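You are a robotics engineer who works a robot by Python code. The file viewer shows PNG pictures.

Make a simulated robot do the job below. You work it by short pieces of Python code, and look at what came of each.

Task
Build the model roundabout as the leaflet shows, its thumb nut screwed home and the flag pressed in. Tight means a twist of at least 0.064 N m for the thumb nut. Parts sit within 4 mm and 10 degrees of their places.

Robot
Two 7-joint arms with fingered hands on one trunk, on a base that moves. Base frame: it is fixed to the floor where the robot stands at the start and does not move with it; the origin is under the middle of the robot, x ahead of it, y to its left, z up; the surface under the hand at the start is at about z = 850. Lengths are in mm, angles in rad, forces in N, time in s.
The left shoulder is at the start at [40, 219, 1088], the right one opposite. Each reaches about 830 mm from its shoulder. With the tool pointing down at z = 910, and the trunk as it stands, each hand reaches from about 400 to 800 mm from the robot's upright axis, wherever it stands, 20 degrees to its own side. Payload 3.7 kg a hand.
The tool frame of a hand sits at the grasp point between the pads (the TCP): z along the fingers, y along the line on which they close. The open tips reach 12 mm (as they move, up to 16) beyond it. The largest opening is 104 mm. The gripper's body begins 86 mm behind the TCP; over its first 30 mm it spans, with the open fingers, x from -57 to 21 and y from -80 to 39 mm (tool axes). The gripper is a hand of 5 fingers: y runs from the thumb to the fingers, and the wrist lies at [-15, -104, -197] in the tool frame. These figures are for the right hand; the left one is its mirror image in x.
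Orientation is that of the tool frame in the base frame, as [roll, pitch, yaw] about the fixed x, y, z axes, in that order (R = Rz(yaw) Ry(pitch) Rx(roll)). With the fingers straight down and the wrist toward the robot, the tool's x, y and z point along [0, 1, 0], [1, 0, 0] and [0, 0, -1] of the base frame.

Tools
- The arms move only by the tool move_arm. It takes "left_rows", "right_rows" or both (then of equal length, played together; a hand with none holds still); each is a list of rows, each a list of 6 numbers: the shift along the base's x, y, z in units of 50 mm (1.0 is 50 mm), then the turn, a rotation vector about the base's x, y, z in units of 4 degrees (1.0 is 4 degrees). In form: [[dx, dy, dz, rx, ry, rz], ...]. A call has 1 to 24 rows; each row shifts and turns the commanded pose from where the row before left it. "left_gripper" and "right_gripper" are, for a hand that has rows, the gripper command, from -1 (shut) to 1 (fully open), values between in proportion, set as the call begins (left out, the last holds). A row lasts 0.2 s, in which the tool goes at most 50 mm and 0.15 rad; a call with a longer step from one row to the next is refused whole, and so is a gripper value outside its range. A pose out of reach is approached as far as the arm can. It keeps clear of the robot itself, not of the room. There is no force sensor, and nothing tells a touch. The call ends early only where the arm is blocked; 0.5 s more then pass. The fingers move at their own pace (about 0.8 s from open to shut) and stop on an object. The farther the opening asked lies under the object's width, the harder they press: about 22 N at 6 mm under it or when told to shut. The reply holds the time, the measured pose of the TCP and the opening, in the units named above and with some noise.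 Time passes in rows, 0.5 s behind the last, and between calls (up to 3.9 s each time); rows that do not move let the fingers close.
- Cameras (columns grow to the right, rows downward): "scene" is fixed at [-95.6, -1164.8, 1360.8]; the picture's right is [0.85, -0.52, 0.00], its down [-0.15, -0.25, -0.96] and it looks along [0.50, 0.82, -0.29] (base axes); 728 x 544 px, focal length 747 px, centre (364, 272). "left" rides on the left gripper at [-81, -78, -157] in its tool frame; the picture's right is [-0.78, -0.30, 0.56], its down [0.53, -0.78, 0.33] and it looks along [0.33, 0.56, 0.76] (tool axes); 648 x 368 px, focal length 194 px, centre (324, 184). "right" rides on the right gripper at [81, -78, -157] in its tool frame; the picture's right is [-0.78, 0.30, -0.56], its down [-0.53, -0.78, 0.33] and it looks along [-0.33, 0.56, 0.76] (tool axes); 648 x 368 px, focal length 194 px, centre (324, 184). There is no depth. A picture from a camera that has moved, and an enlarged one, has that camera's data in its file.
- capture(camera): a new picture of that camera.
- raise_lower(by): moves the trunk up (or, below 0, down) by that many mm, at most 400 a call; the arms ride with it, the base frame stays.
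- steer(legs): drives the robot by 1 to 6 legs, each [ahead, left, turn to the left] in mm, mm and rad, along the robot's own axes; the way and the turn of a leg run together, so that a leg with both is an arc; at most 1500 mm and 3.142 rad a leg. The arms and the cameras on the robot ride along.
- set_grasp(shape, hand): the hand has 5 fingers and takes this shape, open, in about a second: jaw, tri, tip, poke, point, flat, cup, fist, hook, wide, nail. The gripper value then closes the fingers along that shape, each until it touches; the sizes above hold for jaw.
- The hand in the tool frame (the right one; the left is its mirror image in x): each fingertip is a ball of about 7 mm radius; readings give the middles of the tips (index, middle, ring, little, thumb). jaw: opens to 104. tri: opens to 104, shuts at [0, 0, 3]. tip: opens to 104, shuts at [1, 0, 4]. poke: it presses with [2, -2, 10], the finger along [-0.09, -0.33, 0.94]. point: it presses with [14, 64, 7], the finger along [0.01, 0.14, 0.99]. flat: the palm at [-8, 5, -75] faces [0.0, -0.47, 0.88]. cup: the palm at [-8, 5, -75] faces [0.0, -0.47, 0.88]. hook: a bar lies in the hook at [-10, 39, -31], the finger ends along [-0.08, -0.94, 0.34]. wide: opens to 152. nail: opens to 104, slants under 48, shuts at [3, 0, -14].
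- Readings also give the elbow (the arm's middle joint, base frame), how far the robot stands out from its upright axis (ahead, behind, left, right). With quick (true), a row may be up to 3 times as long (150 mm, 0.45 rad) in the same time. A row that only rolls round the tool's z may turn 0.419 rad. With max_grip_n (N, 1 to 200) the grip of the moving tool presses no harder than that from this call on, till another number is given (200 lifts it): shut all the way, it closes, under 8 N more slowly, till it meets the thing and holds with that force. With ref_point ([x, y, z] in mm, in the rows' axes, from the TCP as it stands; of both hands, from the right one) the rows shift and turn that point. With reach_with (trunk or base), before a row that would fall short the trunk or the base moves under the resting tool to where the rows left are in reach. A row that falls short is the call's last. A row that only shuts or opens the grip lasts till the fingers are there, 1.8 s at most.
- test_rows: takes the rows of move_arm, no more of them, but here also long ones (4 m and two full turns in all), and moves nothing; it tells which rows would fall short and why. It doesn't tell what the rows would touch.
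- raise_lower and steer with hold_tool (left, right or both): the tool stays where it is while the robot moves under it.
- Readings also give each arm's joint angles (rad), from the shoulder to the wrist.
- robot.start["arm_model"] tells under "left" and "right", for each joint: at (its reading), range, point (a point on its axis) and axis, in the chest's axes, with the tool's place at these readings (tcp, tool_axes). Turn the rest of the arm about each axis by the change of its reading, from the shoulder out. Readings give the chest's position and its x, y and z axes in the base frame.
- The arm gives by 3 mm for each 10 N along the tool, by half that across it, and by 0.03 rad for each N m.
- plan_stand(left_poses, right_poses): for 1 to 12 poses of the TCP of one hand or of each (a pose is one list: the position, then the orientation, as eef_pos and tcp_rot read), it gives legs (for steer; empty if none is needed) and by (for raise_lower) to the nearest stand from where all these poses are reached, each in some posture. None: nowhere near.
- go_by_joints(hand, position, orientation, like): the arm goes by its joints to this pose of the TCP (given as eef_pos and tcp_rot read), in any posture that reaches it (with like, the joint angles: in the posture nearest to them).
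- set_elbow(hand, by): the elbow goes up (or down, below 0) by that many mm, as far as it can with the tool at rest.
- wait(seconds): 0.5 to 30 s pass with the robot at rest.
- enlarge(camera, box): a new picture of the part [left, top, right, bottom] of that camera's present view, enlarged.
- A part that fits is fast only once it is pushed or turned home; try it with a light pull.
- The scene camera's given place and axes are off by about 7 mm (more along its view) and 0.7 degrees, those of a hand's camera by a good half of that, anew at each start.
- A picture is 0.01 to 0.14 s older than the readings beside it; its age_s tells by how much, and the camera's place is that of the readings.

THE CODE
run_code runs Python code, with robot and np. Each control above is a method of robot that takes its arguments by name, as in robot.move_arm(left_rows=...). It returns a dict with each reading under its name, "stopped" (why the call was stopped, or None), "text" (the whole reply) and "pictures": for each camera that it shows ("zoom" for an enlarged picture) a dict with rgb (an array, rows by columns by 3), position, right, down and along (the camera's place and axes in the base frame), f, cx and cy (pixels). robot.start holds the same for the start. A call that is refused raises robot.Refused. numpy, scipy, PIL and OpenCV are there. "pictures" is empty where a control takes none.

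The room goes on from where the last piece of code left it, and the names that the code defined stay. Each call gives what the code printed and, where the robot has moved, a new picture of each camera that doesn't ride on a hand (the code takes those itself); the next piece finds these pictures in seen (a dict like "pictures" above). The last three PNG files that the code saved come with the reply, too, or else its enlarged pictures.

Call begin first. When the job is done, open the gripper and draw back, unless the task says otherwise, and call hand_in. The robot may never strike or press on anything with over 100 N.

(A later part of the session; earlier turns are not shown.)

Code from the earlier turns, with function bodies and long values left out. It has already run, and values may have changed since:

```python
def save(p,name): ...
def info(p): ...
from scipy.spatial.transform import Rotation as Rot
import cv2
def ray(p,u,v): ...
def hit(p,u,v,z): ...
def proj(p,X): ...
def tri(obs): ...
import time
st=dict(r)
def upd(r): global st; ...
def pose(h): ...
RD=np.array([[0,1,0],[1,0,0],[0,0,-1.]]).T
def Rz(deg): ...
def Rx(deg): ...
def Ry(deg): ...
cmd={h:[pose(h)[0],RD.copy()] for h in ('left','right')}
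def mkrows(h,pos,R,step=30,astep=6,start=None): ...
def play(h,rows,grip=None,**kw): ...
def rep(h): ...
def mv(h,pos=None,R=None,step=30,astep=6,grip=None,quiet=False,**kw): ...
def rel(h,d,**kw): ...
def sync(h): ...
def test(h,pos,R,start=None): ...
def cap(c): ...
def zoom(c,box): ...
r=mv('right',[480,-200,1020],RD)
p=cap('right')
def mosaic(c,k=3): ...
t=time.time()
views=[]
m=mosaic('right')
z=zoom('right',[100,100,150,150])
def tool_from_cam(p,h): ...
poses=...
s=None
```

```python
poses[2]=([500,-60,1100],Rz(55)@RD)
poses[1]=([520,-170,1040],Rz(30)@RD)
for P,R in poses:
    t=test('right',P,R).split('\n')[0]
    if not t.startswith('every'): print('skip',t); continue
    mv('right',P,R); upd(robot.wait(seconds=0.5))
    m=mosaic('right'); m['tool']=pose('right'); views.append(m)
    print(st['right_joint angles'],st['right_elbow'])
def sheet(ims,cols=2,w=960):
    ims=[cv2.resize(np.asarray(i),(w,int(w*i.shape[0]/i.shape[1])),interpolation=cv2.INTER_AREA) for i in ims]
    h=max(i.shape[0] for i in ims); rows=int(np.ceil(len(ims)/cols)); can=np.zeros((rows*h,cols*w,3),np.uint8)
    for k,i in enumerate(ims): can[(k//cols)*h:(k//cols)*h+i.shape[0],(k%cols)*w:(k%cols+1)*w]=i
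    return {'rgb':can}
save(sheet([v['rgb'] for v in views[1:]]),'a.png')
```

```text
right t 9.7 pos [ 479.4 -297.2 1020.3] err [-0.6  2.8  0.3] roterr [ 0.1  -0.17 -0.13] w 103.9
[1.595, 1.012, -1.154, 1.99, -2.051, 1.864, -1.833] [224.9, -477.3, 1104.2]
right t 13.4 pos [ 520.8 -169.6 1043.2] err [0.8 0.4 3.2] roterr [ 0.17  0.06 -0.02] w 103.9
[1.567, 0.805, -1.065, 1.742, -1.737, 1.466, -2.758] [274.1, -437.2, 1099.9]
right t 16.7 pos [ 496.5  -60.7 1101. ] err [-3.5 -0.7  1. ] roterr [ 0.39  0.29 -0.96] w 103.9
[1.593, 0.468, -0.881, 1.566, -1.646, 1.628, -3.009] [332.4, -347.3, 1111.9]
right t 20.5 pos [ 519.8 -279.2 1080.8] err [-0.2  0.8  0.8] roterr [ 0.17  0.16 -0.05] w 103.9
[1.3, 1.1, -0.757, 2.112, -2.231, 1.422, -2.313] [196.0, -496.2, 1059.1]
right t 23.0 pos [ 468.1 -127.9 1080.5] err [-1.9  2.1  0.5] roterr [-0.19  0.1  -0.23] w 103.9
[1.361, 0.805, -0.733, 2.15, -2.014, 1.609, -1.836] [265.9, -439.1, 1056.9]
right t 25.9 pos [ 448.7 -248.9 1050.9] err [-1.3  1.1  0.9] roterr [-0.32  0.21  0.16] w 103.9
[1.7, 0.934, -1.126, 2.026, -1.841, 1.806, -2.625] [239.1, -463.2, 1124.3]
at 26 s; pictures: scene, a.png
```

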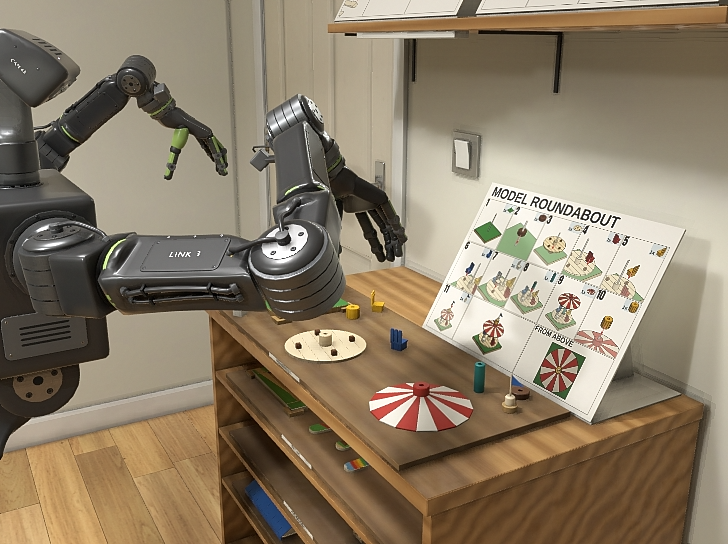

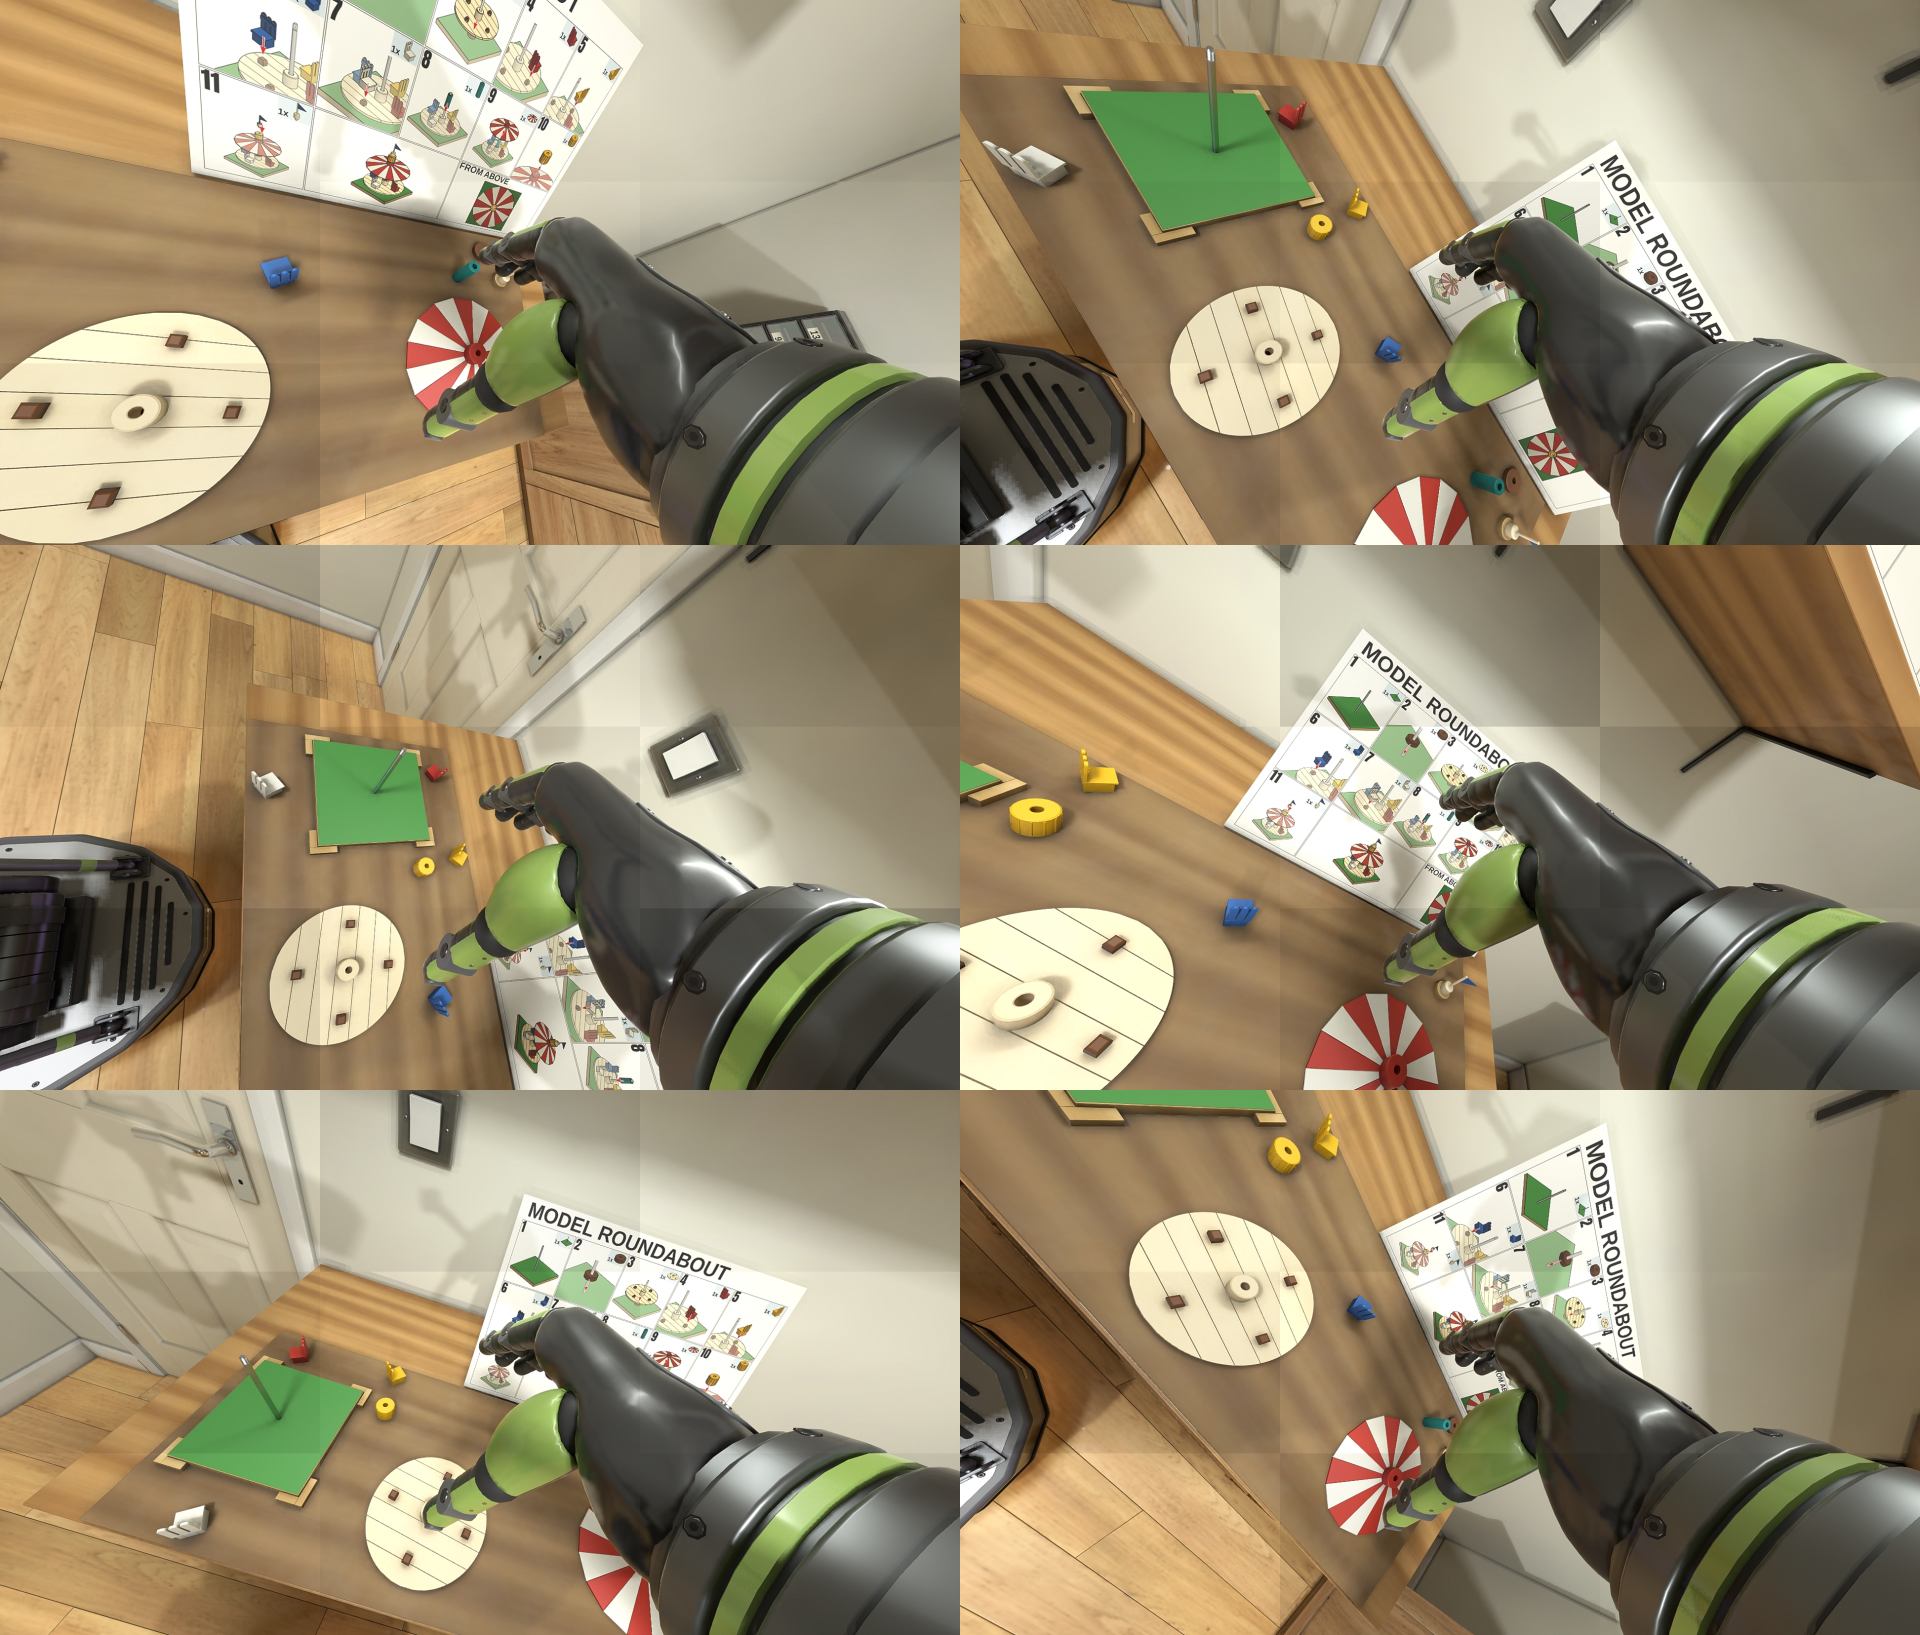

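```python
mv('right',[430,-420,1120],RD)
lposes=[([480,160,1100],RD),([470,40,1100],Rz(-35)@RD),([520,90,1120],Rz(-15)@Ry(-25)@RD),([470,100,1110],Rx(-25)@Rz(15)@RD),([470,-20,1100],Rx(15)@Rz(-15)@RD)]
lviews=[]
for P,R in lposes:
    t=test('left',P,R).split('\n')[0]
    if not t.startswith('every'): print('skip',t); continue
    mv('left',P,R); upd(robot.wait(seconds=0.5))
    m=mosaic('left'); m['tool']=pose('left'); lviews.append(m)
    print(st['left_joint angles'],st['left_elbow'])
mv('left',[400,330,1100],RD)
SM=mosaic('scene')
save(sheet([v['rgb'] for v in lviews]),'a.png')
save(SM,'b.png')
```

```text
right t 28.7 pos [ 427.5 -419.2 1122.3] err [-2.5  0.8  2.3] roterr [0.34 0.21 0.3 ] w 103.9
left t 31.3 pos [ 479.7  161.9 1099.9] err [-0.3  1.9 -0.1] roterr [0.11 0.15 0.01] w 104.1
[1.925, 0.756, -1.3, 1.861, 1.388, -1.696, 1.065] [268.5, 421.4, 1176.0]
left t 33.6 pos [ 468.5   41.8 1098.7] err [-1.5  1.8 -1.3] roterr [ 0.34  0.08 -0.17] w 104.1
[1.855, 0.543, -1.23, 1.745, 1.518, -1.485, 0.641] [308.5, 367.7, 1173.3]
left t 35.6 pos [ 519.3   92.  1118.6] err [-0.7  2.  -1.4] roterr [-0.   -0.01 -0.17] w 104.1
[1.827, 0.744, -1.272, 2.019, 1.019, -1.344, 1.049] [278.8, 419.0, 1152.4]
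left t 38.2 pos [ 469.8  101.6 1110.6] err [-0.2  1.6  0.6] roterr [-0.1   0.05  0.07] w 104.1
[1.822, 0.733, -1.159, 1.899, 1.438, -1.621, 1.564] [278.2, 420.4, 1153.3]
left t 40.9 pos [ 469.3  -19.1 1099.6] err [-0.7  0.9 -0.4] roterr [ 0.09 -0.18 -0.05] w 104.1
[2.037, 0.169, -1.435, 1.545, 1.4, -1.733, 0.991] [322.4, 251.1, 1231.9]
left t 44.3 pos [ 400.3  331.3 1100.8] err [0.3 1.3 0.8] roterr [ 0.17  0.21 -0.05] w 104.1
at 44 s; pictures: scene, a.png
```

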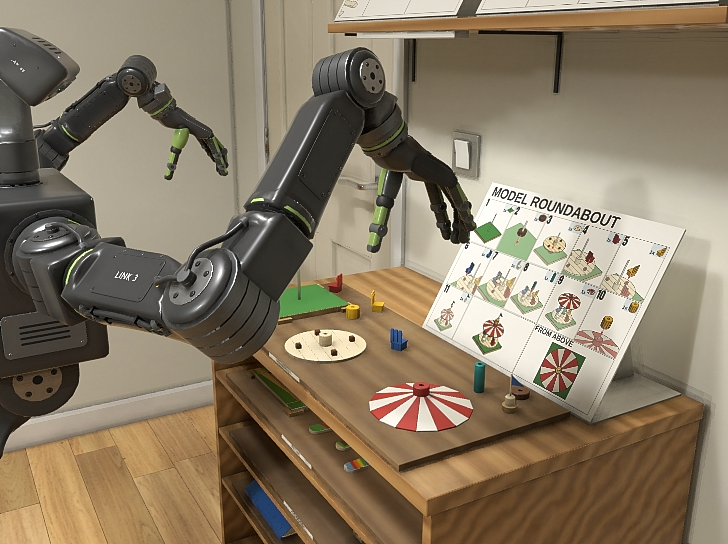

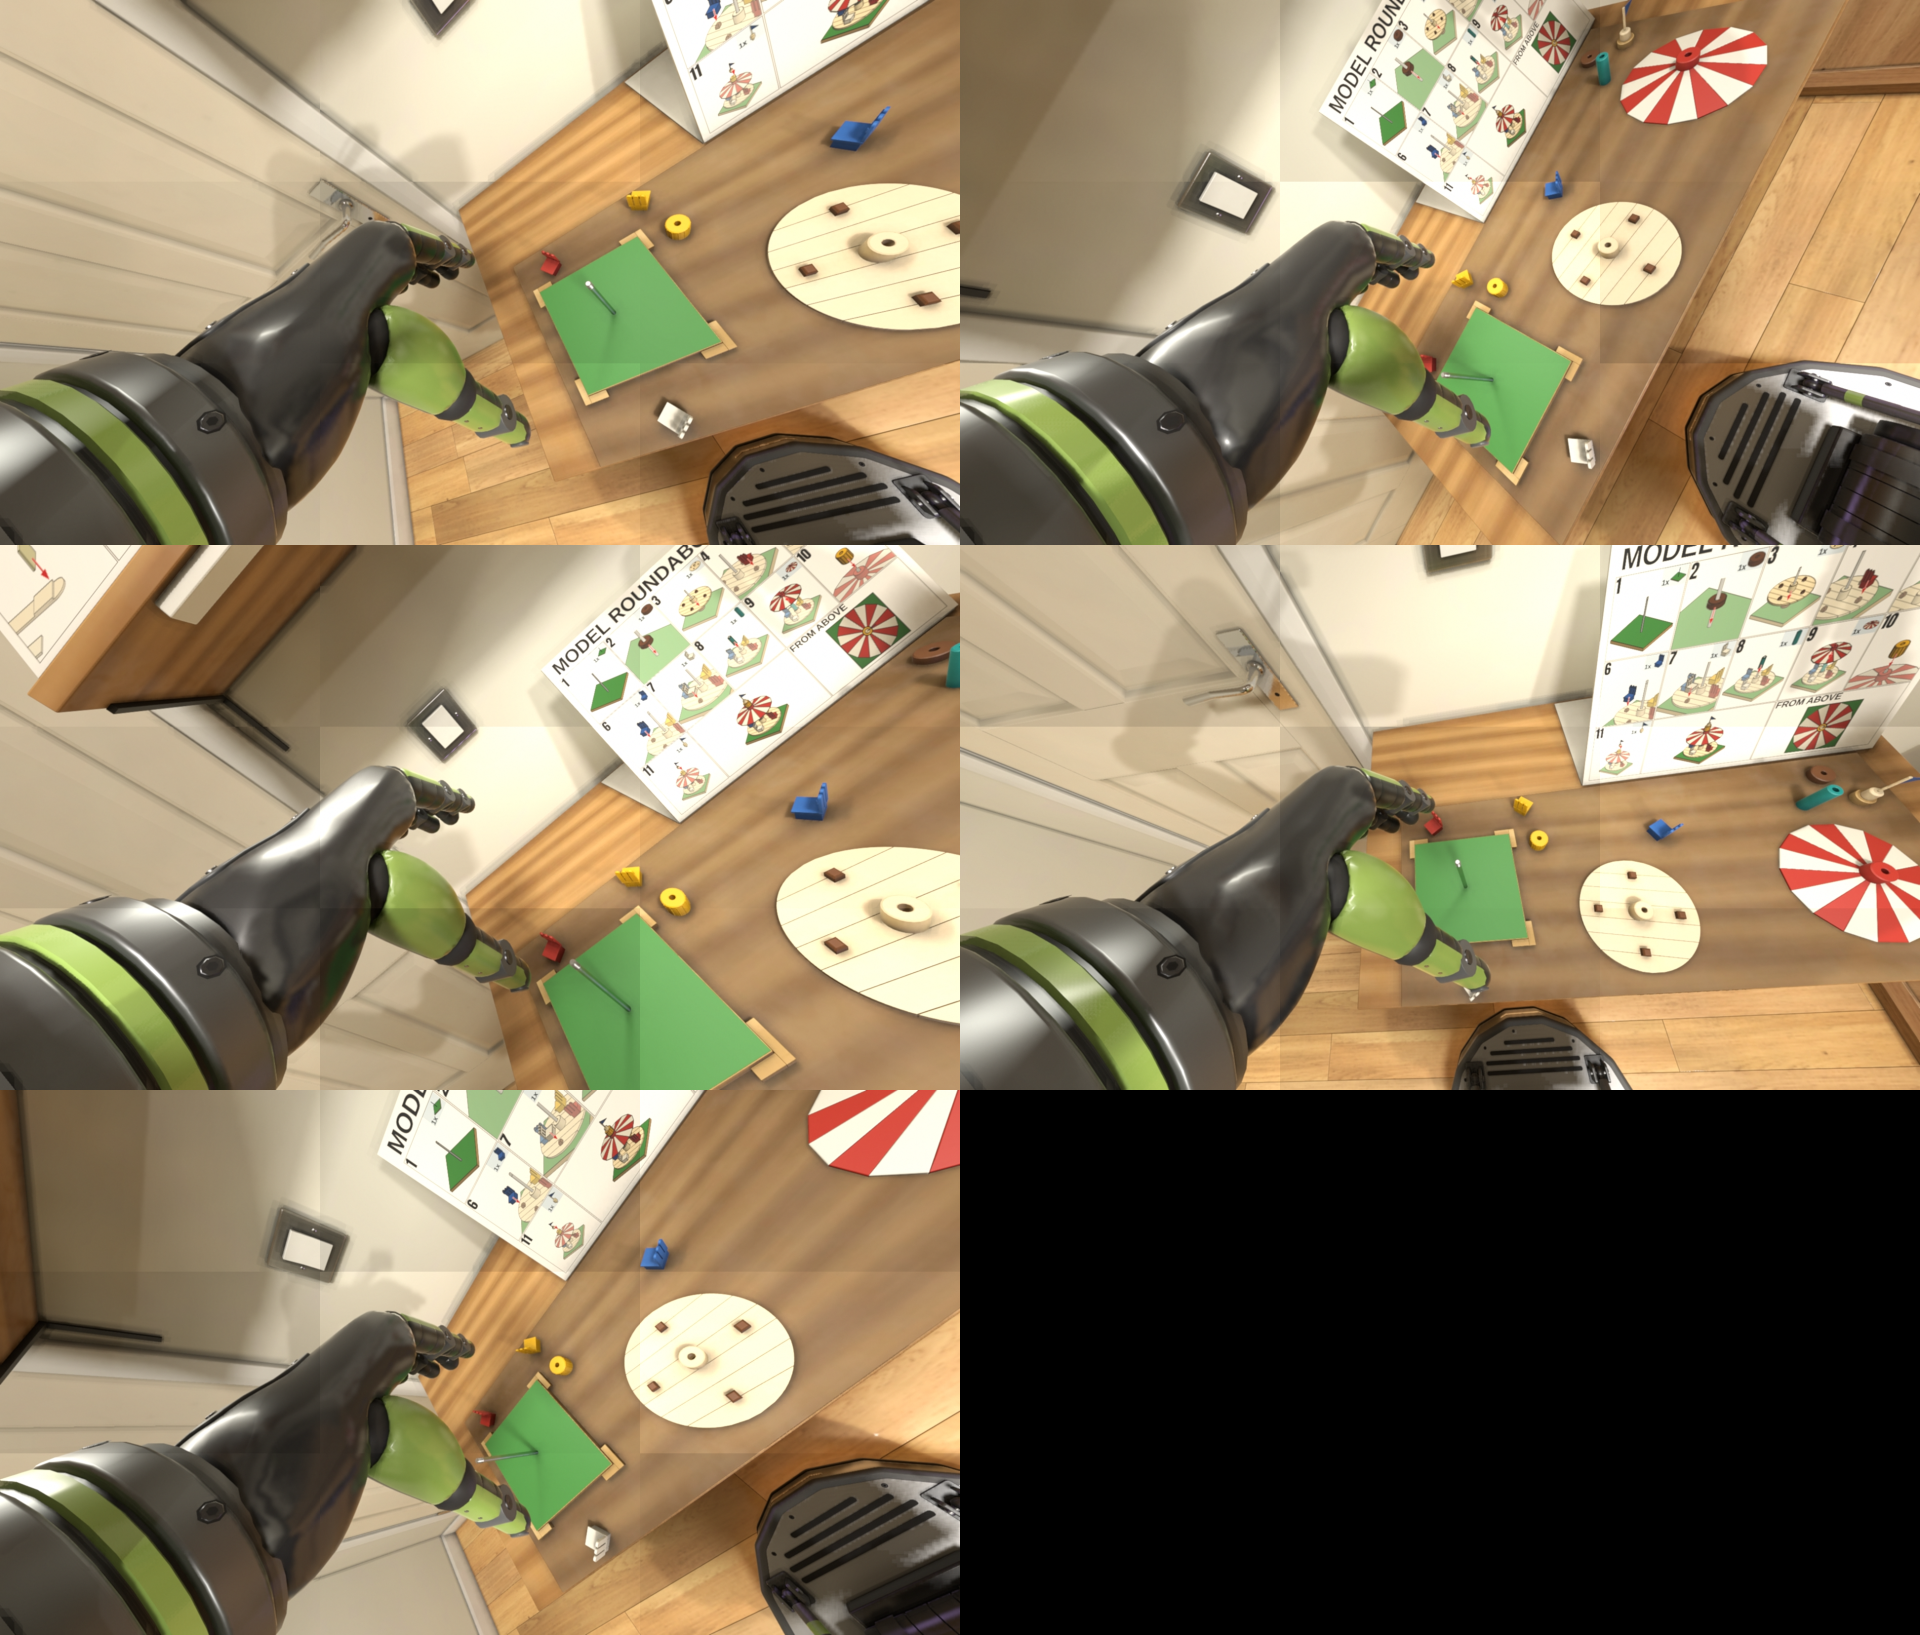

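```python
from scipy.optimize import least_squares
def sh(d,k):
    ox,oy=(k%2)*960,(k//2)*545
    return {n:((u-ox+.5)*2.025,(v-oy+.5)*1104/545) for n,(u,v) in d.items()}
man=[]
man.append((views[0],dict(hub=(635,682),nut=(576,378),roof=(1084,863),A=(201,541),B=(514,318),C=(149,70),BL=(814,408),TR=(1547,460),foot=(172,288))))
for k,d in enumerate([dict(hub=(135,412),roof=(481,353),BL=(191,172),TR=(643,43)),
 dict(hub=(1268.5,351.5),nut=(1321,224),A=(1164,229),B=(1315,196),D=(1081,92),BL=(1410,269),TL=(1616,141),foot=(1216,151),tip=(1210,48)),
 dict(hub=(348,970),nut=(426,866),A=(318,845),B=(429,839),D=(314,740),foot=(375,793),tip=(404,749)),
 dict(hub=(1022,999),nut=(1037,809),roof=(1396,1069),BL=(1226,825),TL=(1363,629)),
 dict(nut=(385,1405),A=(301,1493),B=(364,1389),C=(266,1360),D=(171,1453),BL=(465,1386),TL=(524,1194),TR=(806,1288),foot=(279,1418),tip=(243,1358)),
 dict(hub=(1245,1286),nut=(1287,1150),roof=(1395,1478),BL=(1380,1232),TL=(1606,1124))]):
    man.append((views[k+1],sh(d,k)))
for k,d in enumerate([dict(hub=(888,243),nut=(678,223),A=(720,340),B=(638,237),C=(541,292),D=(588,396),BL=(705,141),tip=(589,284)),
 dict(hub=(1607,244),nut=(1497,287),roof=(1687,54),A=(1571,359),B=(1480,308),D=(1515,471),BL=(1485,221),TL=(1319,108)),
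 dict(hub=(905,908),nut=(673,898),A=(772,1050),B=(636,912),C=(543,986),BL=(680,822),TL=(543,667)),
 dict(hub=(1645,909),nut=(1539,837),roof=(1884,870),A=(1528,938),B=(1510,834),BL=(1584,785)),
 dict(hub=(691,1356),nut=(559,1365),A=(613,1463),B=(539,1379),BL=(565,1279),TL=(378,1155))]):
    man.append((lviews[k],sh(d,k)))
man.append((SM,{n:(u*3+1.5,v*3+1.5) for n,(u,v) in dict(hub=(325.5,331.5),nut=(353,306),roof=(421.5,384),BL=(423,327),TL=(493,183),TR=(686,229)).items()}))
CAL={c:np.zeros(6) for c in ('right','left','scene')}
def corr(p,cal=None):
    x=(CAL if cal is None else cal)[p['cam']]
    raw=p.get('raw',p)
    R=np.array([raw['right'],raw['down'],raw['along']],float).T
    U,_,Vt=np.linalg.svd(R); R=U@Vt
    q=dict(p); q['raw']={k:raw[k] for k in ('position','right','down','along')}
    q['position']=np.array(raw['position'])+R@x[:3]
    R2=R@Rot.from_rotvec(x[3:]).as_matrix()
    q['right'],q['down'],q['along']=R2.T
    return q
def bundle(obs,P0,fs=1.5):
    names=list(P0); idx={n:i for i,n in enumerate(names)}
    pre=[(p,[idx[n] for n in d if n in idx],np.array([d[n] for n in d if n in idx])) for p,d in obs]
    pre=[a for a in pre if len(a[1])]
    def res(x):
        cal=dict(right=x[0:6],left=x[6:12],scene=x[12:18]); P=x[18:].reshape(-1,3)
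        out=[(proj(corr(p,cal),P[ii])-uv).ravel() for p,ii,uv in pre]
        pr=x[:18]/np.array([4,4,4,.007,.007,.007]*2+[8,8,12,.014,.014,.014])*0.5
        return np.concatenate(out+[pr])
    x0=np.r_[CAL['right'],CAL['left'],CAL['scene'],np.array([P0[n] for n in names]).ravel()]
    s=least_squares(res,x0,loss='soft_l1',f_scale=fs,x_scale='jac')
    x=s.x; CAL.update(right=x[:6],left=x[6:12],scene=x[12:18]); rr=res(x); k=0
    for p,ii,uv in pre:
        e=rr[k:k+2*len(ii)].reshape(-1,2); k+=2*len(ii); print(p['cam'],len(ii),'med px',np.round(np.median(np.linalg.norm(e,axis=1)),2),'mean',e.mean(0))
    for c in CAL: print(c,CAL[c][:3],np.degrees(CAL[c][3:]))
    return {n:x[18:].reshape(-1,3)[i] for n,i in idx.items()}
names=set(n for _,d in man for n in d)
P0={n:tri([(p,*d[n]) for p,d in man if n in d])[0] for n in names}
P=bundle(man,P0)
for n in sorted(P): print(n,P[n])
```

```text
right 9 med px 1.01 mean [1.29 0.06]
right 4 med px 4.24 mean [-0.29 -1.51]
right 9 med px 1.95 mean [-0.99  1.29]
right 7 med px 1.91 mean [ 1.06 -1.65]
right 5 med px 2.45 mean [-0.75  1.13]
right 10 med px 3.17 mean [-2.02  0.48]
right 5 med px 1.15 mean [ 0.25 -0.94]
left 8 med px 1.78 mean [1.75 0.01]
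left 8 med px 3.82 mean [-1.06  1.71]
left 7 med px 2.99 mean [ 0.87 -0.72]
left 6 med px 1.84 mean [-0.63 -0.54]
left 6 med px 4.72 mean [-2.85 -0.4 ]
scene 6 med px 0.74 mean [0.02 0.02]
right [ 2.73 -3.16  2.78] [-0.59  0.18 -0.26]
left [-3.89 -4.44  5.81] [0.03 0.6  0.03]
scene [ -0.66  15.34 -16.16] [ 0.12 -0.13 -0.85]
A [441.05  23.67 869.02]
B [589.55  19.06 868.26]
BL [ 664.6  -120.33  853.44]
C [594.08 169.84 866.58]
D [444.04 169.52 870.6 ]
TL [ 810.4  -123.66 1113.92]
TR [ 805.23 -541.07 1114.25]
foot [514.3   91.   876.34]
hub [ 457.54 -122.67  884.01]
nut [572.14 -21.32 879.06]
roof [ 471.03 -389.3   892.26]
tip [517.45  97.06 988.81]
at 44 s; pictures: none, as the robot has not moved
```

```python
def rect(p,C,e1,e2,half,res,gray=False):
    hx,hy=(half,half) if np.isscalar(half) else half
    xs=np.arange(-hx,hx+1e-6,res); ys=np.arange(-hy,hy+1e-6,res)
    X=np.asarray(C,float)+xs[None,:,None]*np.asarray(e1,float)+ys[:,None,None]*np.asarray(e2,float)
    uv=(proj(p,X)-0.5).astype(np.float32)
    im=cv2.remap(np.asarray(p['rgb']),uv[...,0],uv[...,1],cv2.INTER_CUBIC,borderValue=0)
    return cv2.cvtColor(im,cv2.COLOR_RGB2GRAY).astype(np.float32) if gray else im
e1=P['TR']-P['TL']; LW=np.linalg.norm(e1); e1/=LW; e2=P['BL']-P['TL']; e2-=e1*(e2@e1); LH=np.linalg.norm(e2); e2/=LH
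print(LW,LH)
LC=P['TL']+e1*LW/2+e2*LH/2
save({'rgb':rect(corr(SM),LC,e1,e2,(LW/2+5,LH/2+5),0.25)},'a.png')
def match(T,I,res):
    r=cv2.matchTemplate(I,T,cv2.TM_CCOEFF_NORMED); _,mx,_,(x,y)=cv2.minMaxLoc(r)
    if not(0<x<r.shape[1]-1 and 0<y<r.shape[0]-1): return None,0
    dx=0.5*(r[y,x-1]-r[y,x+1])/(r[y,x-1]-2*r[y,x]+r[y,x+1]); dy=0.5*(r[y-1,x]-r[y+1,x])/(r[y-1,x]-2*r[y,x]+r[y+1,x])
    return np.array([x+dx-(r.shape[1]-1)/2,y+dy-(r.shape[0]-1)/2])*res,mx
allv=views+lviews+[SM]
EX,EY=np.array([0,-1.,0]),np.array([-1.,0,0])
tops=[rect(corr(v),[510,-10,868],EX,EY,(260,160),0.5) for v in (views[0],views[2],views[3],lviews[0])]
save(sheet(tops),'b.png')
```

```text
417.4380462650727 298.5226003801965
at 44 s; pictures: a.png, b.png
```

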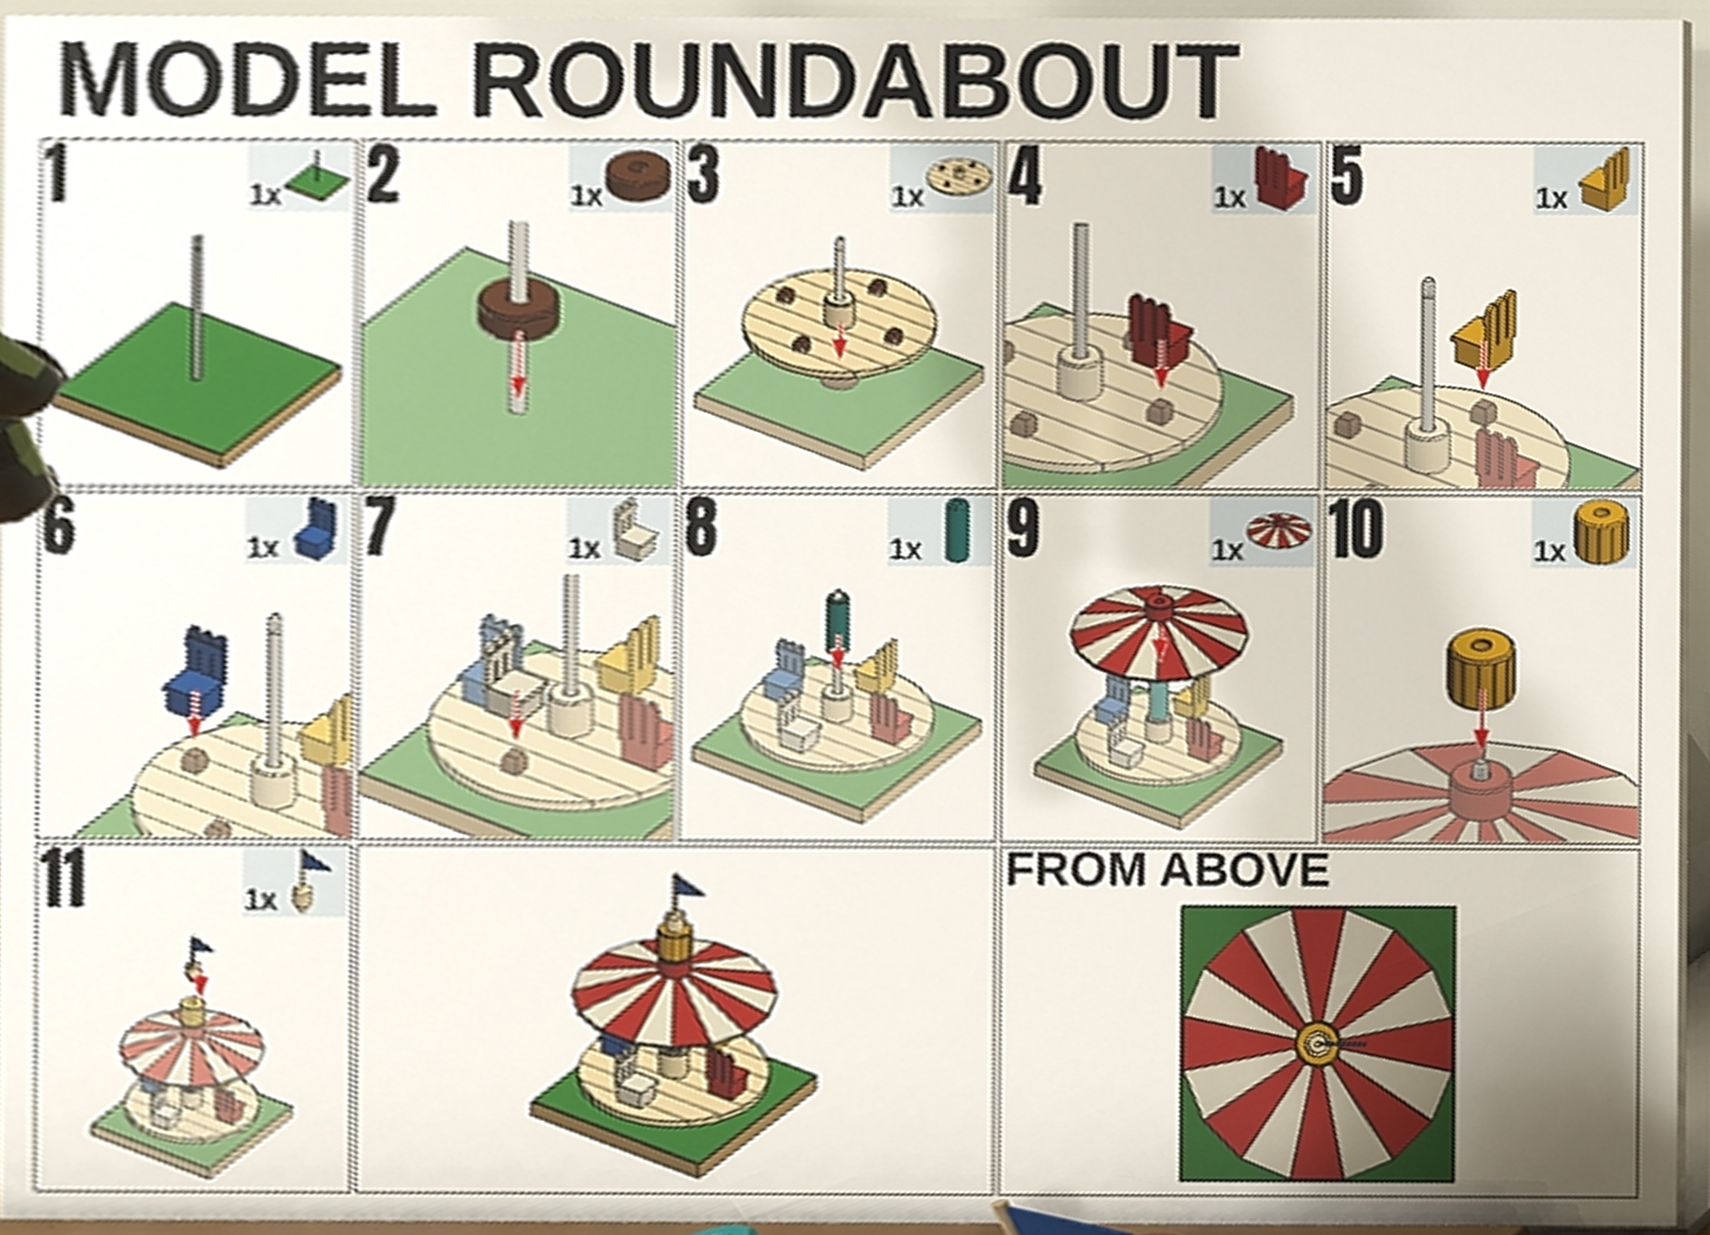

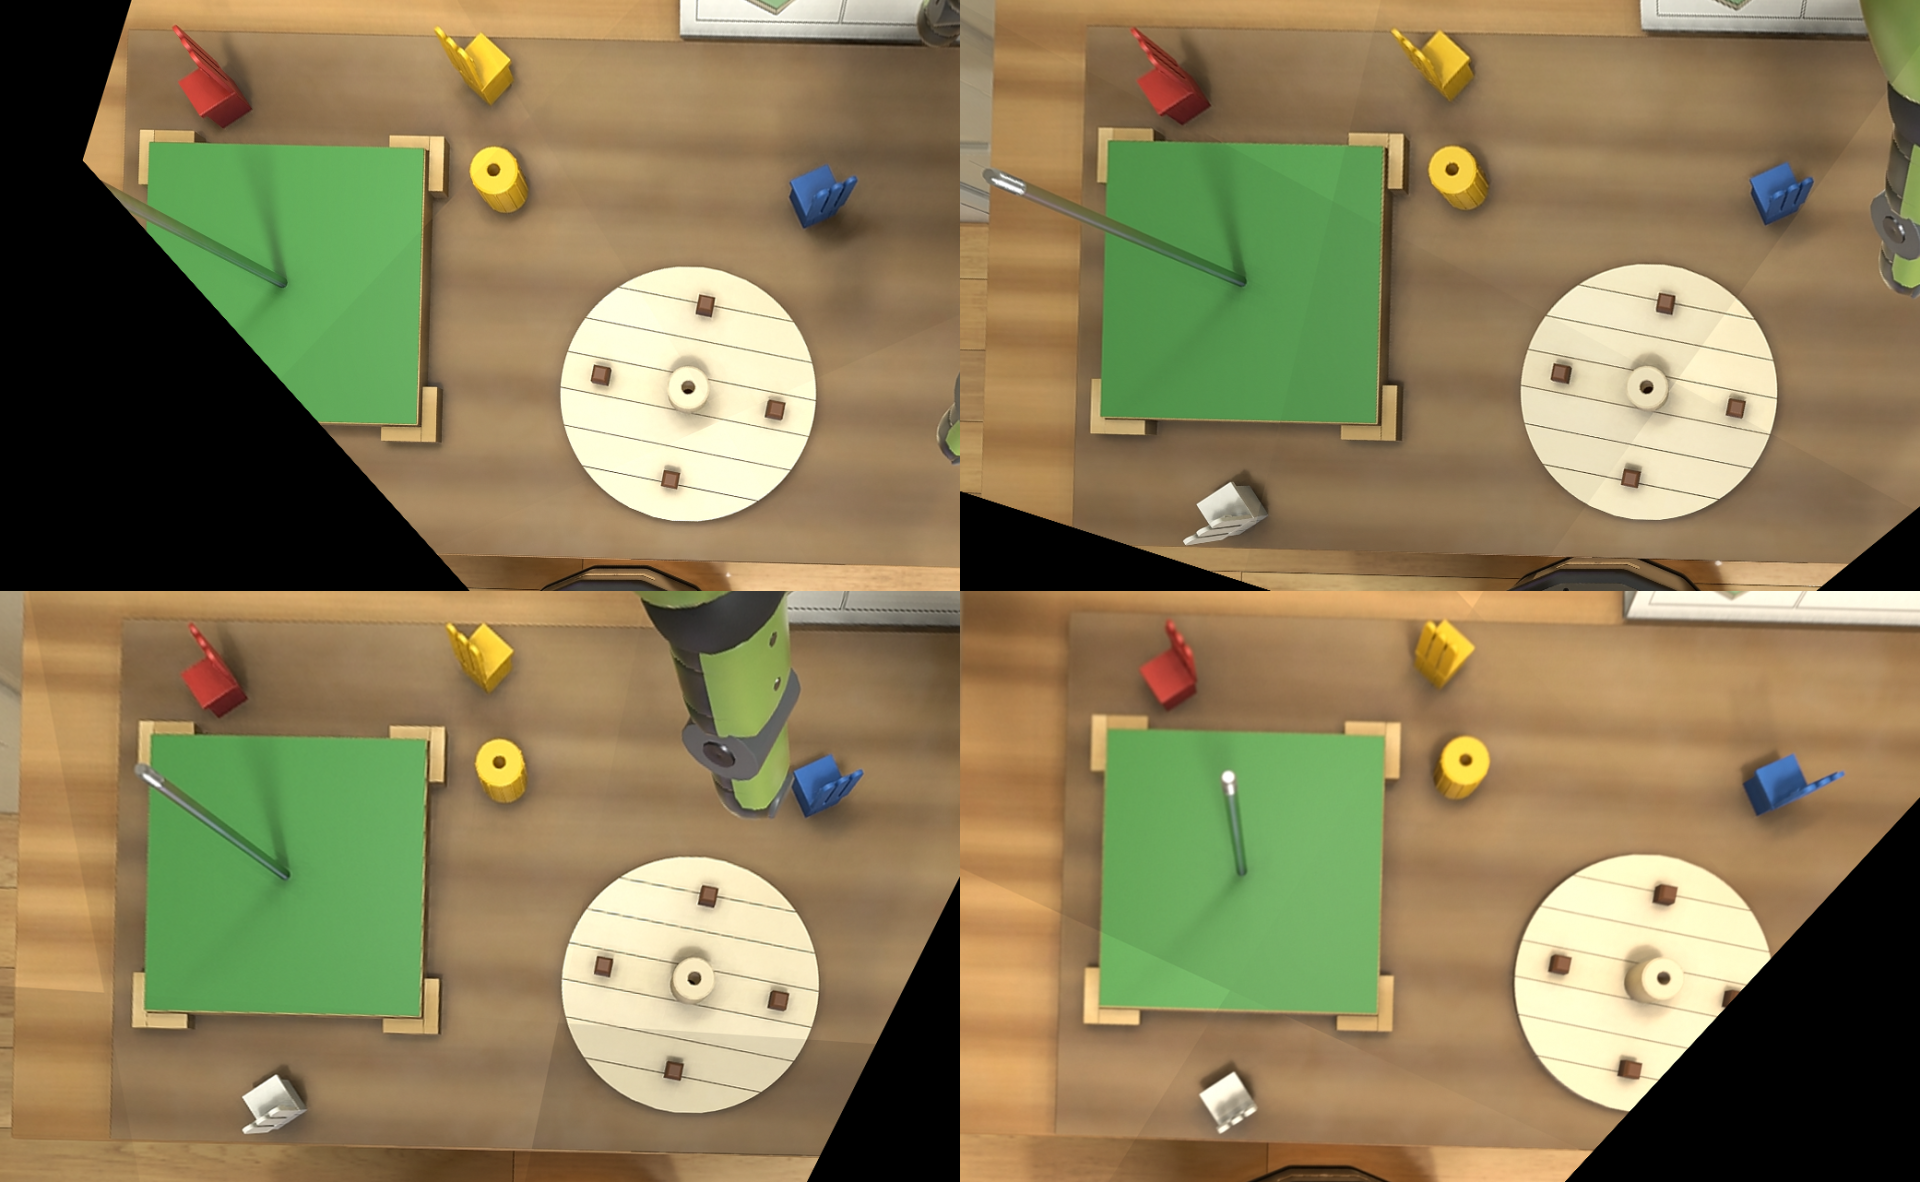

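```python
ref=corr(SM)
feats={}
for i,a in enumerate(np.arange(25,400,30)):
    for j,b in enumerate(np.arange(18,290,30)):
        C=P['TL']+e1*a+e2*b
        T=rect(ref,C,e1,e2,14,0.5,True)
        ev=cv2.cornerMinEigenVal(T,21)[28,28]
        if T.std()>25 and a>30: feats['l%d_%d'%(i,j)]=(C,e1,e2,cv2.GaussianBlur(T,(0,0),1.0),0.5,14,8)
def topf(name,v,C,half,srch=5,res=0.25):
    feats[name]=(np.array(C,float),EX,EY,cv2.GaussianBlur(rect(corr(v),C,EX,EY,half,res,True),(0,0),1.0),res,half,srch)
c3=corr(views[3])
topf('hub',views[0],hit(corr(views[0]),635,682,884),7)
topf('nut',views[3],P['nut'],7)
for n in 'ABCD': topf(n,views[3],P[n],7)
for k,(u,v) in enumerate([(540,617),(707,610),(716,749),(537,781)]): topf('peg%d'%k,views[0],hit(corr(views[0]),u,v,872),5)
topf('roof',views[4],P['roof'],8)
def gather(vs):
    obs=[]
    for v in vs:
        q=corr(v); d={}
        H,W=v['rgb'].shape[:2]
        for n,(C,a,b,T,res,half,srch) in feats.items():
            uv=proj(q,C)
            if not(25<uv[0]<W-25 and 25<uv[1]<H-25) or (C-q['position'])@q['along']<0: continue
            I=cv2.GaussianBlur(rect(q,C,a,b,half+srch,res,True),(0,0),1.0)
            s,mx=match(T,I,res)
            if s is not None and mx>0.85: d[n]=proj(q,C+a*s[0]+b*s[1])
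        obs.append((v,d))
    return obs
obs=gather(allv)
for p,d in obs: print(p['cam'],len(d),[n for n in d if n[0]!='l'])
P0={n:feats[n][0] for n in feats if sum(n in d for _,d in obs)>=4}
print(len(P0))
P2=bundle(obs,P0,1.0)
for n in sorted(P2):
    if n[0]!='l': print(n,P2[n])
```

```text
right 71 ['hub', 'nut', 'A', 'B', 'C', 'peg0', 'peg1', 'peg2', 'peg3', 'roof']
right 73 ['hub', 'peg0', 'roof']
right 28 ['hub', 'nut', 'A', 'B', 'C', 'D', 'peg0', 'peg1', 'peg2', 'peg3']
right 32 ['hub', 'nut', 'A', 'B', 'C', 'D', 'peg0', 'peg1', 'peg2', 'peg3']
right 66 ['hub', 'nut', 'B', 'peg2', 'roof']
right 60 ['nut', 'A', 'B', 'C', 'D', 'peg0', 'peg1', 'peg2', 'peg3']
right 54 ['hub', 'nut', 'B', 'peg0', 'peg1', 'peg3', 'roof']
left 14 ['hub', 'nut', 'B', 'C', 'D']
left 71 ['hub', 'nut', 'B', 'D', 'roof']
left 64 ['hub', 'nut', 'C']
left 66 ['hub', 'nut', 'B', 'C', 'roof']
left 40 ['hub', 'nut', 'A', 'B', 'C', 'D', 'peg0', 'peg1', 'peg2', 'peg3']
scene 101 ['nut', 'roof']
94
right 71 med px 0.77 mean [ 0.84 -0.3 ]
right 61 med px 0.66 mean [-0.15 -0.1 ]
right 25 med px 1.41 mean [-0.95  0.81]
right 31 med px 0.7 mean [-0.01 -0.54]
right 65 med px 0.71 mean [0.09 0.57]
right 56 med px 0.43 mean [-0.07  0.24]
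right 52 med px 0.74 mean [-0.43 -0.59]
left 14 med px 1.22 mean [1.12 0.55]
left 68 med px 0.63 mean [0.45 0.12]
left 64 med px 0.77 mean [-0.55  0.15]
left 66 med px 0.51 mean [ 0.2  -0.22]
left 39 med px 1.25 mean [-1.09 -0.29]
scene 85 med px 0.15 mean [ 0.   -0.01]
right [ 1.49 -0.12  2.39] [-0.25  0.39 -0.02]
left [-3.22 -4.36  5.47] [0.04 0.56 0.06]
scene [-10.21   4.05 -14.11] [-0.31  0.38 -0.43]
A [441.13  23.03 871.71]
B [592.1   20.69 865.01]
C [596.58 172.03 865.26]
D [446.18 173.32 866.81]
hub [ 457.63 -123.01  882.85]
nut [572.81 -20.69 879.33]
peg0 [466.45 -76.22 872.85]
peg1 [ 505.05 -132.68  868.49]
peg2 [ 448.86 -170.71  868.12]
peg3 [ 410.5  -113.61  866.47]
roof [ 468.85 -387.21  893.74]
at 44 s; pictures: none, as the robot has not moved
```

```python
from scipy.sparse import lil_matrix
def bundle2(obs,P0,intr=True,perview=(0.5,0.1),skip=(),commit=False):
    names=[n for n in P0 if n not in skip]; idx={n:i for i,n in enumerate(names)}
    pre=[(p,[idx[n] for n in d if n in idx],np.array([d[n] for n in d if n in idx])) for p,d in obs]
    nv=len(pre); ci={'right':0,'left':1,'scene':2}; o=18+12+6*nv
    sig=np.r_[[4,4,4,.007,.007,.007]*2+[8,8,12,.014,.014,.014],np.array([.02,.02,5,5]*3)*(1 if intr else 1e-4),([perview[0]]*3+[np.radians(perview[1])]*3)*nv]
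    def res(x):
        y=x[:o]*sig; P=x[o:].reshape(-1,3); out=[]
        for k,(p,ii,uv) in enumerate(pre):
            c=ci[p['cam']]; q=corr(p,{p['cam']:y[6*c:6*c+6]+y[30+6*k:36+6*k]}); I=y[18+4*c:22+4*c]
            n=(proj(q,P[ii])-[q['cx'],q['cy']])/q['f']
            n=n*(1+I[0]+I[1]*0.1*(n**2).sum(1,keepdims=True))
            out.append((n*q['f']+[q['cx']+I[2],q['cy']+I[3]]-uv).ravel()/0.3)
        return np.concatenate(out+[x[:o]])
    x0=np.r_[np.r_[CAL['right'],CAL['left'],CAL['scene'],np.zeros(12+6*nv)]/sig,np.array([P0[n] for n in names]).ravel()]
    s=least_squares(res,x0,loss='soft_l1',f_scale=2,x_scale='jac',max_nfev=30)
    y=s.x[:o]*sig; rr=res(s.x)*0.3; k=0
    for j,(p,ii,uv) in enumerate(pre):
        e=rr[k:k+2*len(ii)].reshape(-1,2); k+=2*len(ii); print(p['cam'],len(ii),'med',np.round(np.median(np.linalg.norm(e,axis=1)),2),y[30+6*j:33+6*j],np.degrees(y[33+6*j:36+6*j]))
    for c,i in ci.items(): print(c,y[6*i:6*i+3],np.degrees(y[6*i+3:6*i+6]),'intr',y[18+4*i:22+4*i]*[100,10,1,1])
    print('cost',s.cost)
    if commit: CAL.update(right=y[:6],left=y[6:12],scene=y[12:18])
    return {n:s.x[o:].reshape(-1,3)[i] for n,i in idx.items()}
skip=list('ABCD')+['peg%d'%i for i in range(4)]
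Pa=bundle2(obs,P2,True,(0.5,0.1),skip)
print([ (n,Pa[n]) for n in Pa if n[0]!='l'])
Pb=bundle2(obs,P2,False,(0.5,0.1),skip)
print([ (n,Pb[n]) for n in Pb if n[0]!='l'])
```

```text
right 64 med 0.09 [1.28 0.03 0.07] [ 0.03 -0.09 -0.02]
right 60 med 0.1 [-0.57 -0.27  0.88] [-0.    0.03 -0.08]
right 17 med 0.09 [-0.17  0.44 -0.13] [-0.   -0.04 -0.  ]
right 23 med 0.15 [ 0.22 -0.82  0.27] [-0.04  0.02  0.04]
right 63 med 0.09 [-0.04  0.54 -0.58] [0.02 0.05 0.06]
right 48 med 0.08 [-0.27  0.34 -0.65] [-0.01 -0.03 -0.01]
right 48 med 0.08 [-0.01 -0.37  0.21] [-0.01  0.05  0.01]
left 11 med 0.14 [0.15 0.19 0.03] [-0.03  0.11 -0.01]
left 66 med 0.12 [-0.04  0.09  0.13] [0.01 0.06 0.02]
left 63 med 0.18 [ 0.79 -0.67  0.14] [-0.03 -0.11 -0.02]
left 64 med 0.12 [-0.01 -0.11 -0.53] [ 0.02  0.03 -0.02]
left 31 med 0.18 [-1.05  0.36  0.22] [ 0.03 -0.09  0.03]
scene 85 med 0.07 [-0.01  0.02 -0.02] [-0. -0. -0.]
right [ 2.5  -0.63  1.8 ] [-0.24  0.22 -0.04] intr [-0.04 -0.02  0.05  0.28]
left [-0.34 -3.82  3.28] [-0.02  0.17 -0.12] intr [ 0.08 -0.01 -0.29  0.11]
scene [ -1.97   4.99 -16.1 ] [-0.22 -0.01 -0.25] intr [0.07 0.   0.26 1.47]
cost 481.8710921484851
[('hub', array([ 456.82, -122.79,  885.4 ])), ('nut', array([570.81, -20.76, 882.37])), ('roof', array([ 469.34, -386.86,  894.42]))]
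right 64 med 0.1 [1.28 0.04 0.08] [ 0.03 -0.09 -0.02]
right 60 med 0.1 [-0.57 -0.3   0.86] [-0.01  0.03 -0.09]
right 17 med 0.08 [-0.16  0.43 -0.12] [-0.01 -0.04 -0.  ]
right 23 med 0.16 [ 0.25 -0.87  0.27] [-0.05  0.03  0.05]
right 63 med 0.08 [-0.03  0.62 -0.61] [0.03 0.05 0.06]
right 48 med 0.08 [-0.3   0.32 -0.66] [-0.01 -0.02 -0.01]
right 48 med 0.08 [-0.02 -0.35  0.23] [0.   0.05 0.  ]
left 11 med 0.14 [0.11 0.17 0.03] [-0.03  0.12 -0.01]
left 66 med 0.1 [-0.03  0.09  0.17] [0.01 0.06 0.02]
left 63 med 0.17 [ 0.8  -0.69  0.11] [-0.04 -0.1  -0.02]
left 64 med 0.11 [ 0.01 -0.1  -0.52] [ 0.02  0.03 -0.02]
left 31 med 0.18 [-1.05  0.38  0.21] [ 0.03 -0.09  0.03]
scene 85 med 0.07 [-0.01  0.02 -0.02] [-0. -0. -0.]
right [ 2.43 -0.79  1.74] [-0.23  0.22 -0.04] intr [-0. -0.  0.  0.]
left [-0.26 -3.92  3.69] [-0.02  0.19 -0.11] intr [ 0. -0. -0.  0.]
scene [ -1.82   5.24 -14.78] [-0.17 -0.02 -0.26] intr [0. 0. 0. 0.]
cost 483.27833433355937
[('hub', array([ 456.91, -122.77,  885.34])), ('nut', array([570.85, -20.77, 882.36])), ('roof', array([ 469.39, -386.79,  894.39]))]
at 44 s; pictures: none, as the robot has not moved
```

```python
import io,contextlib
with contextlib.redirect_stdout(io.StringIO()): Pb=bundle2(obs,P2,False,(0.6,0.06),skip,commit=True)
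print(CAL, [ (n,Pb[n]) for n in Pb if n[0]!='l'])
def cap(c):
    p=dict(robot.capture(camera=c)['pictures'][c]); p['cam']=c; return corr(p)
def zoom(c,box):
    p=dict(robot.enlarge(camera=c,box=[int(round(b)) for b in box])['pictures']['zoom']); p['cam']=c; return corr(p)
def zoomat(c,X,half,base=None):
    p=base or cap(c); H,W=p['rgb'].shape[:2]; X=np.asarray(X,float)
    pts=proj(p,X+half*np.array([[1,0,0],[-1,0,0],[0,1,0],[0,-1,0],[0,0,1],[0,0,-1]]))
    lo,hi=pts.min(0),pts.max(0); cc=(lo+hi)/2; w=max(hi[0]-lo[0],(hi[1]-lo[1])*W/H,W/6.); w=min(w,W); h=w*H/W
    x0=np.clip(cc[0]-w/2,0,W-w); y0=np.clip(cc[1]-h/2,0,H-h)
    return zoom(c,[x0,y0,x0+w,y0+h])
def grid(im,half,res,lab1,lab2,stepmm=5,labmm=10):
    im=im.copy(); hx,hy=(half,half) if np.isscalar(half) else half
    ov=im.copy()
    c1,s1=lab1; c2,s2=lab2
    for val in np.arange(np.ceil((c1-hx)/stepmm)*stepmm,c1+hx,stepmm):
        x=int(round(((val-c1)*s1+hx)/res)); big=round(val)%labmm==0
        cv2.line(ov,(x,0),(x,im.shape[0]),(0,255,255) if big else (255,255,255),1)
    for val in np.arange(np.ceil((c2-hy)/stepmm)*stepmm,c2+hy,stepmm):
        y=int(round(((val-c2)*s2+hy)/res)); big=round(val)%labmm==0
        cv2.line(ov,(0,y),(im.shape[1],y),(0,255,255) if big else (255,255,255),1)
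    im=cv2.addWeighted(ov,0.35,im,0.65,0)
    def txt(t,o):
        cv2.putText(im,t,o,0,0.42,(0,0,0),3,cv2.LINE_AA); cv2.putText(im,t,o,0,0.42,(255,255,0),1,cv2.LINE_AA)
    for val in np.arange(np.ceil((c1-hx)/labmm)*labmm,c1+hx,labmm): txt('%d'%round(val),(int(((val-c1)*s1+hx)/res)-12,12))
    for val in np.arange(np.ceil((c2-hy)/labmm)*labmm,c2+hy,labmm): txt('%d'%round(val),(2,int(((val-c2)*s2+hy)/res)+4))
    return im
def side(p,C,half=30,res=None,**kw):
    C=np.asarray(C,float); d=C-p['position']; d[2]=0; d/=np.linalg.norm(d); a=np.array([d[1],-d[0],0])
    res=res or 2*np.max(half)/600
    return grid(rect(p,C,a,[0,0,-1],half,res),half,res,(0,1),(C[2],-1),**kw)
def top(p,C,half=30,res=None,**kw):
    C=np.asarray(C,float); res=res or 2*np.max(half)/600
    return grid(rect(p,C,EX,EY,half,res),half,res,(C[1],-1),(C[0],-1),**kw)
V=[corr(v) for v in views]; LV=[corr(v) for v in lviews]; SMc=corr(SM)
def shp(v,k,u,w): 
    d=sh({'a':(u,w)},k)['a']; return (v,*d)
sl=tri([shp(V[1],0,474,266),shp(V[2],1,1500,488),shp(LV[1],1,1603,56),shp(LV[3],3,1836,788),(SMc,480*3+1,364*3+1)]); print('sleeve',sl)
wa=tri([shp(V[2],1,1514,481),shp(LV[1],1,1588,60),shp(LV[3],3,1823,773),(SMc,520.2*3,381.5*3)]); print('washer',wa)
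fl=tri([shp(V[2],1,1508,529),shp(LV[1],1,1624,41),shp(LV[3],3,1863,795),(SMc,510*3,402*3)]); print('flagholder',fl)
tip=tri([(corr(p),*d['tip']) for p,d in man if 'tip' in d]); print('tip',tip)
b=cap('scene'); ims=[]
for C in (Pb['hub'],Pb['nut'],Pb['roof'],sl[0]-[0,0,20],wa[0],fl[0]+[0,0,20]):
    z=zoomat('scene',C,40,b); ims.append(side(z,C,35))
save(sheet(ims,3,600),'a.png')
```

```text
{'right': array([ 2.39, -0.71,  1.76, -0.  ,  0.  ,  0.  ]), 'left': array([-0.25, -3.97,  3.7 , -0.  ,  0.  , -0.  ]), 'scene': array([ -2.72,   5.81, -14.91,  -0.  ,   0.  ,  -0.  ])} [('hub', array([ 456.91, -122.72,  885.25])), ('nut', array([570.94, -20.81, 882.33])), ('roof', array([ 469.18, -386.78,  894.21]))]
sleeve (array([ 573.62, -392.24,  905.03]), [0.43, 1.13, 1.54, 1.35, 0.26])
washer (array([ 614.21, -428.82,  876.46]), [3.12, 5.22, 2.5, 7.4])
flagholder (array([ 572.98, -458.87,  870.54]), [2.65, 2.36, 1.39, 2.12])
tip (array([515.58,  95.18, 991.64]), [1.54, 0.57, 1.21, 0.71])
at 44 s; pictures: a.png
```

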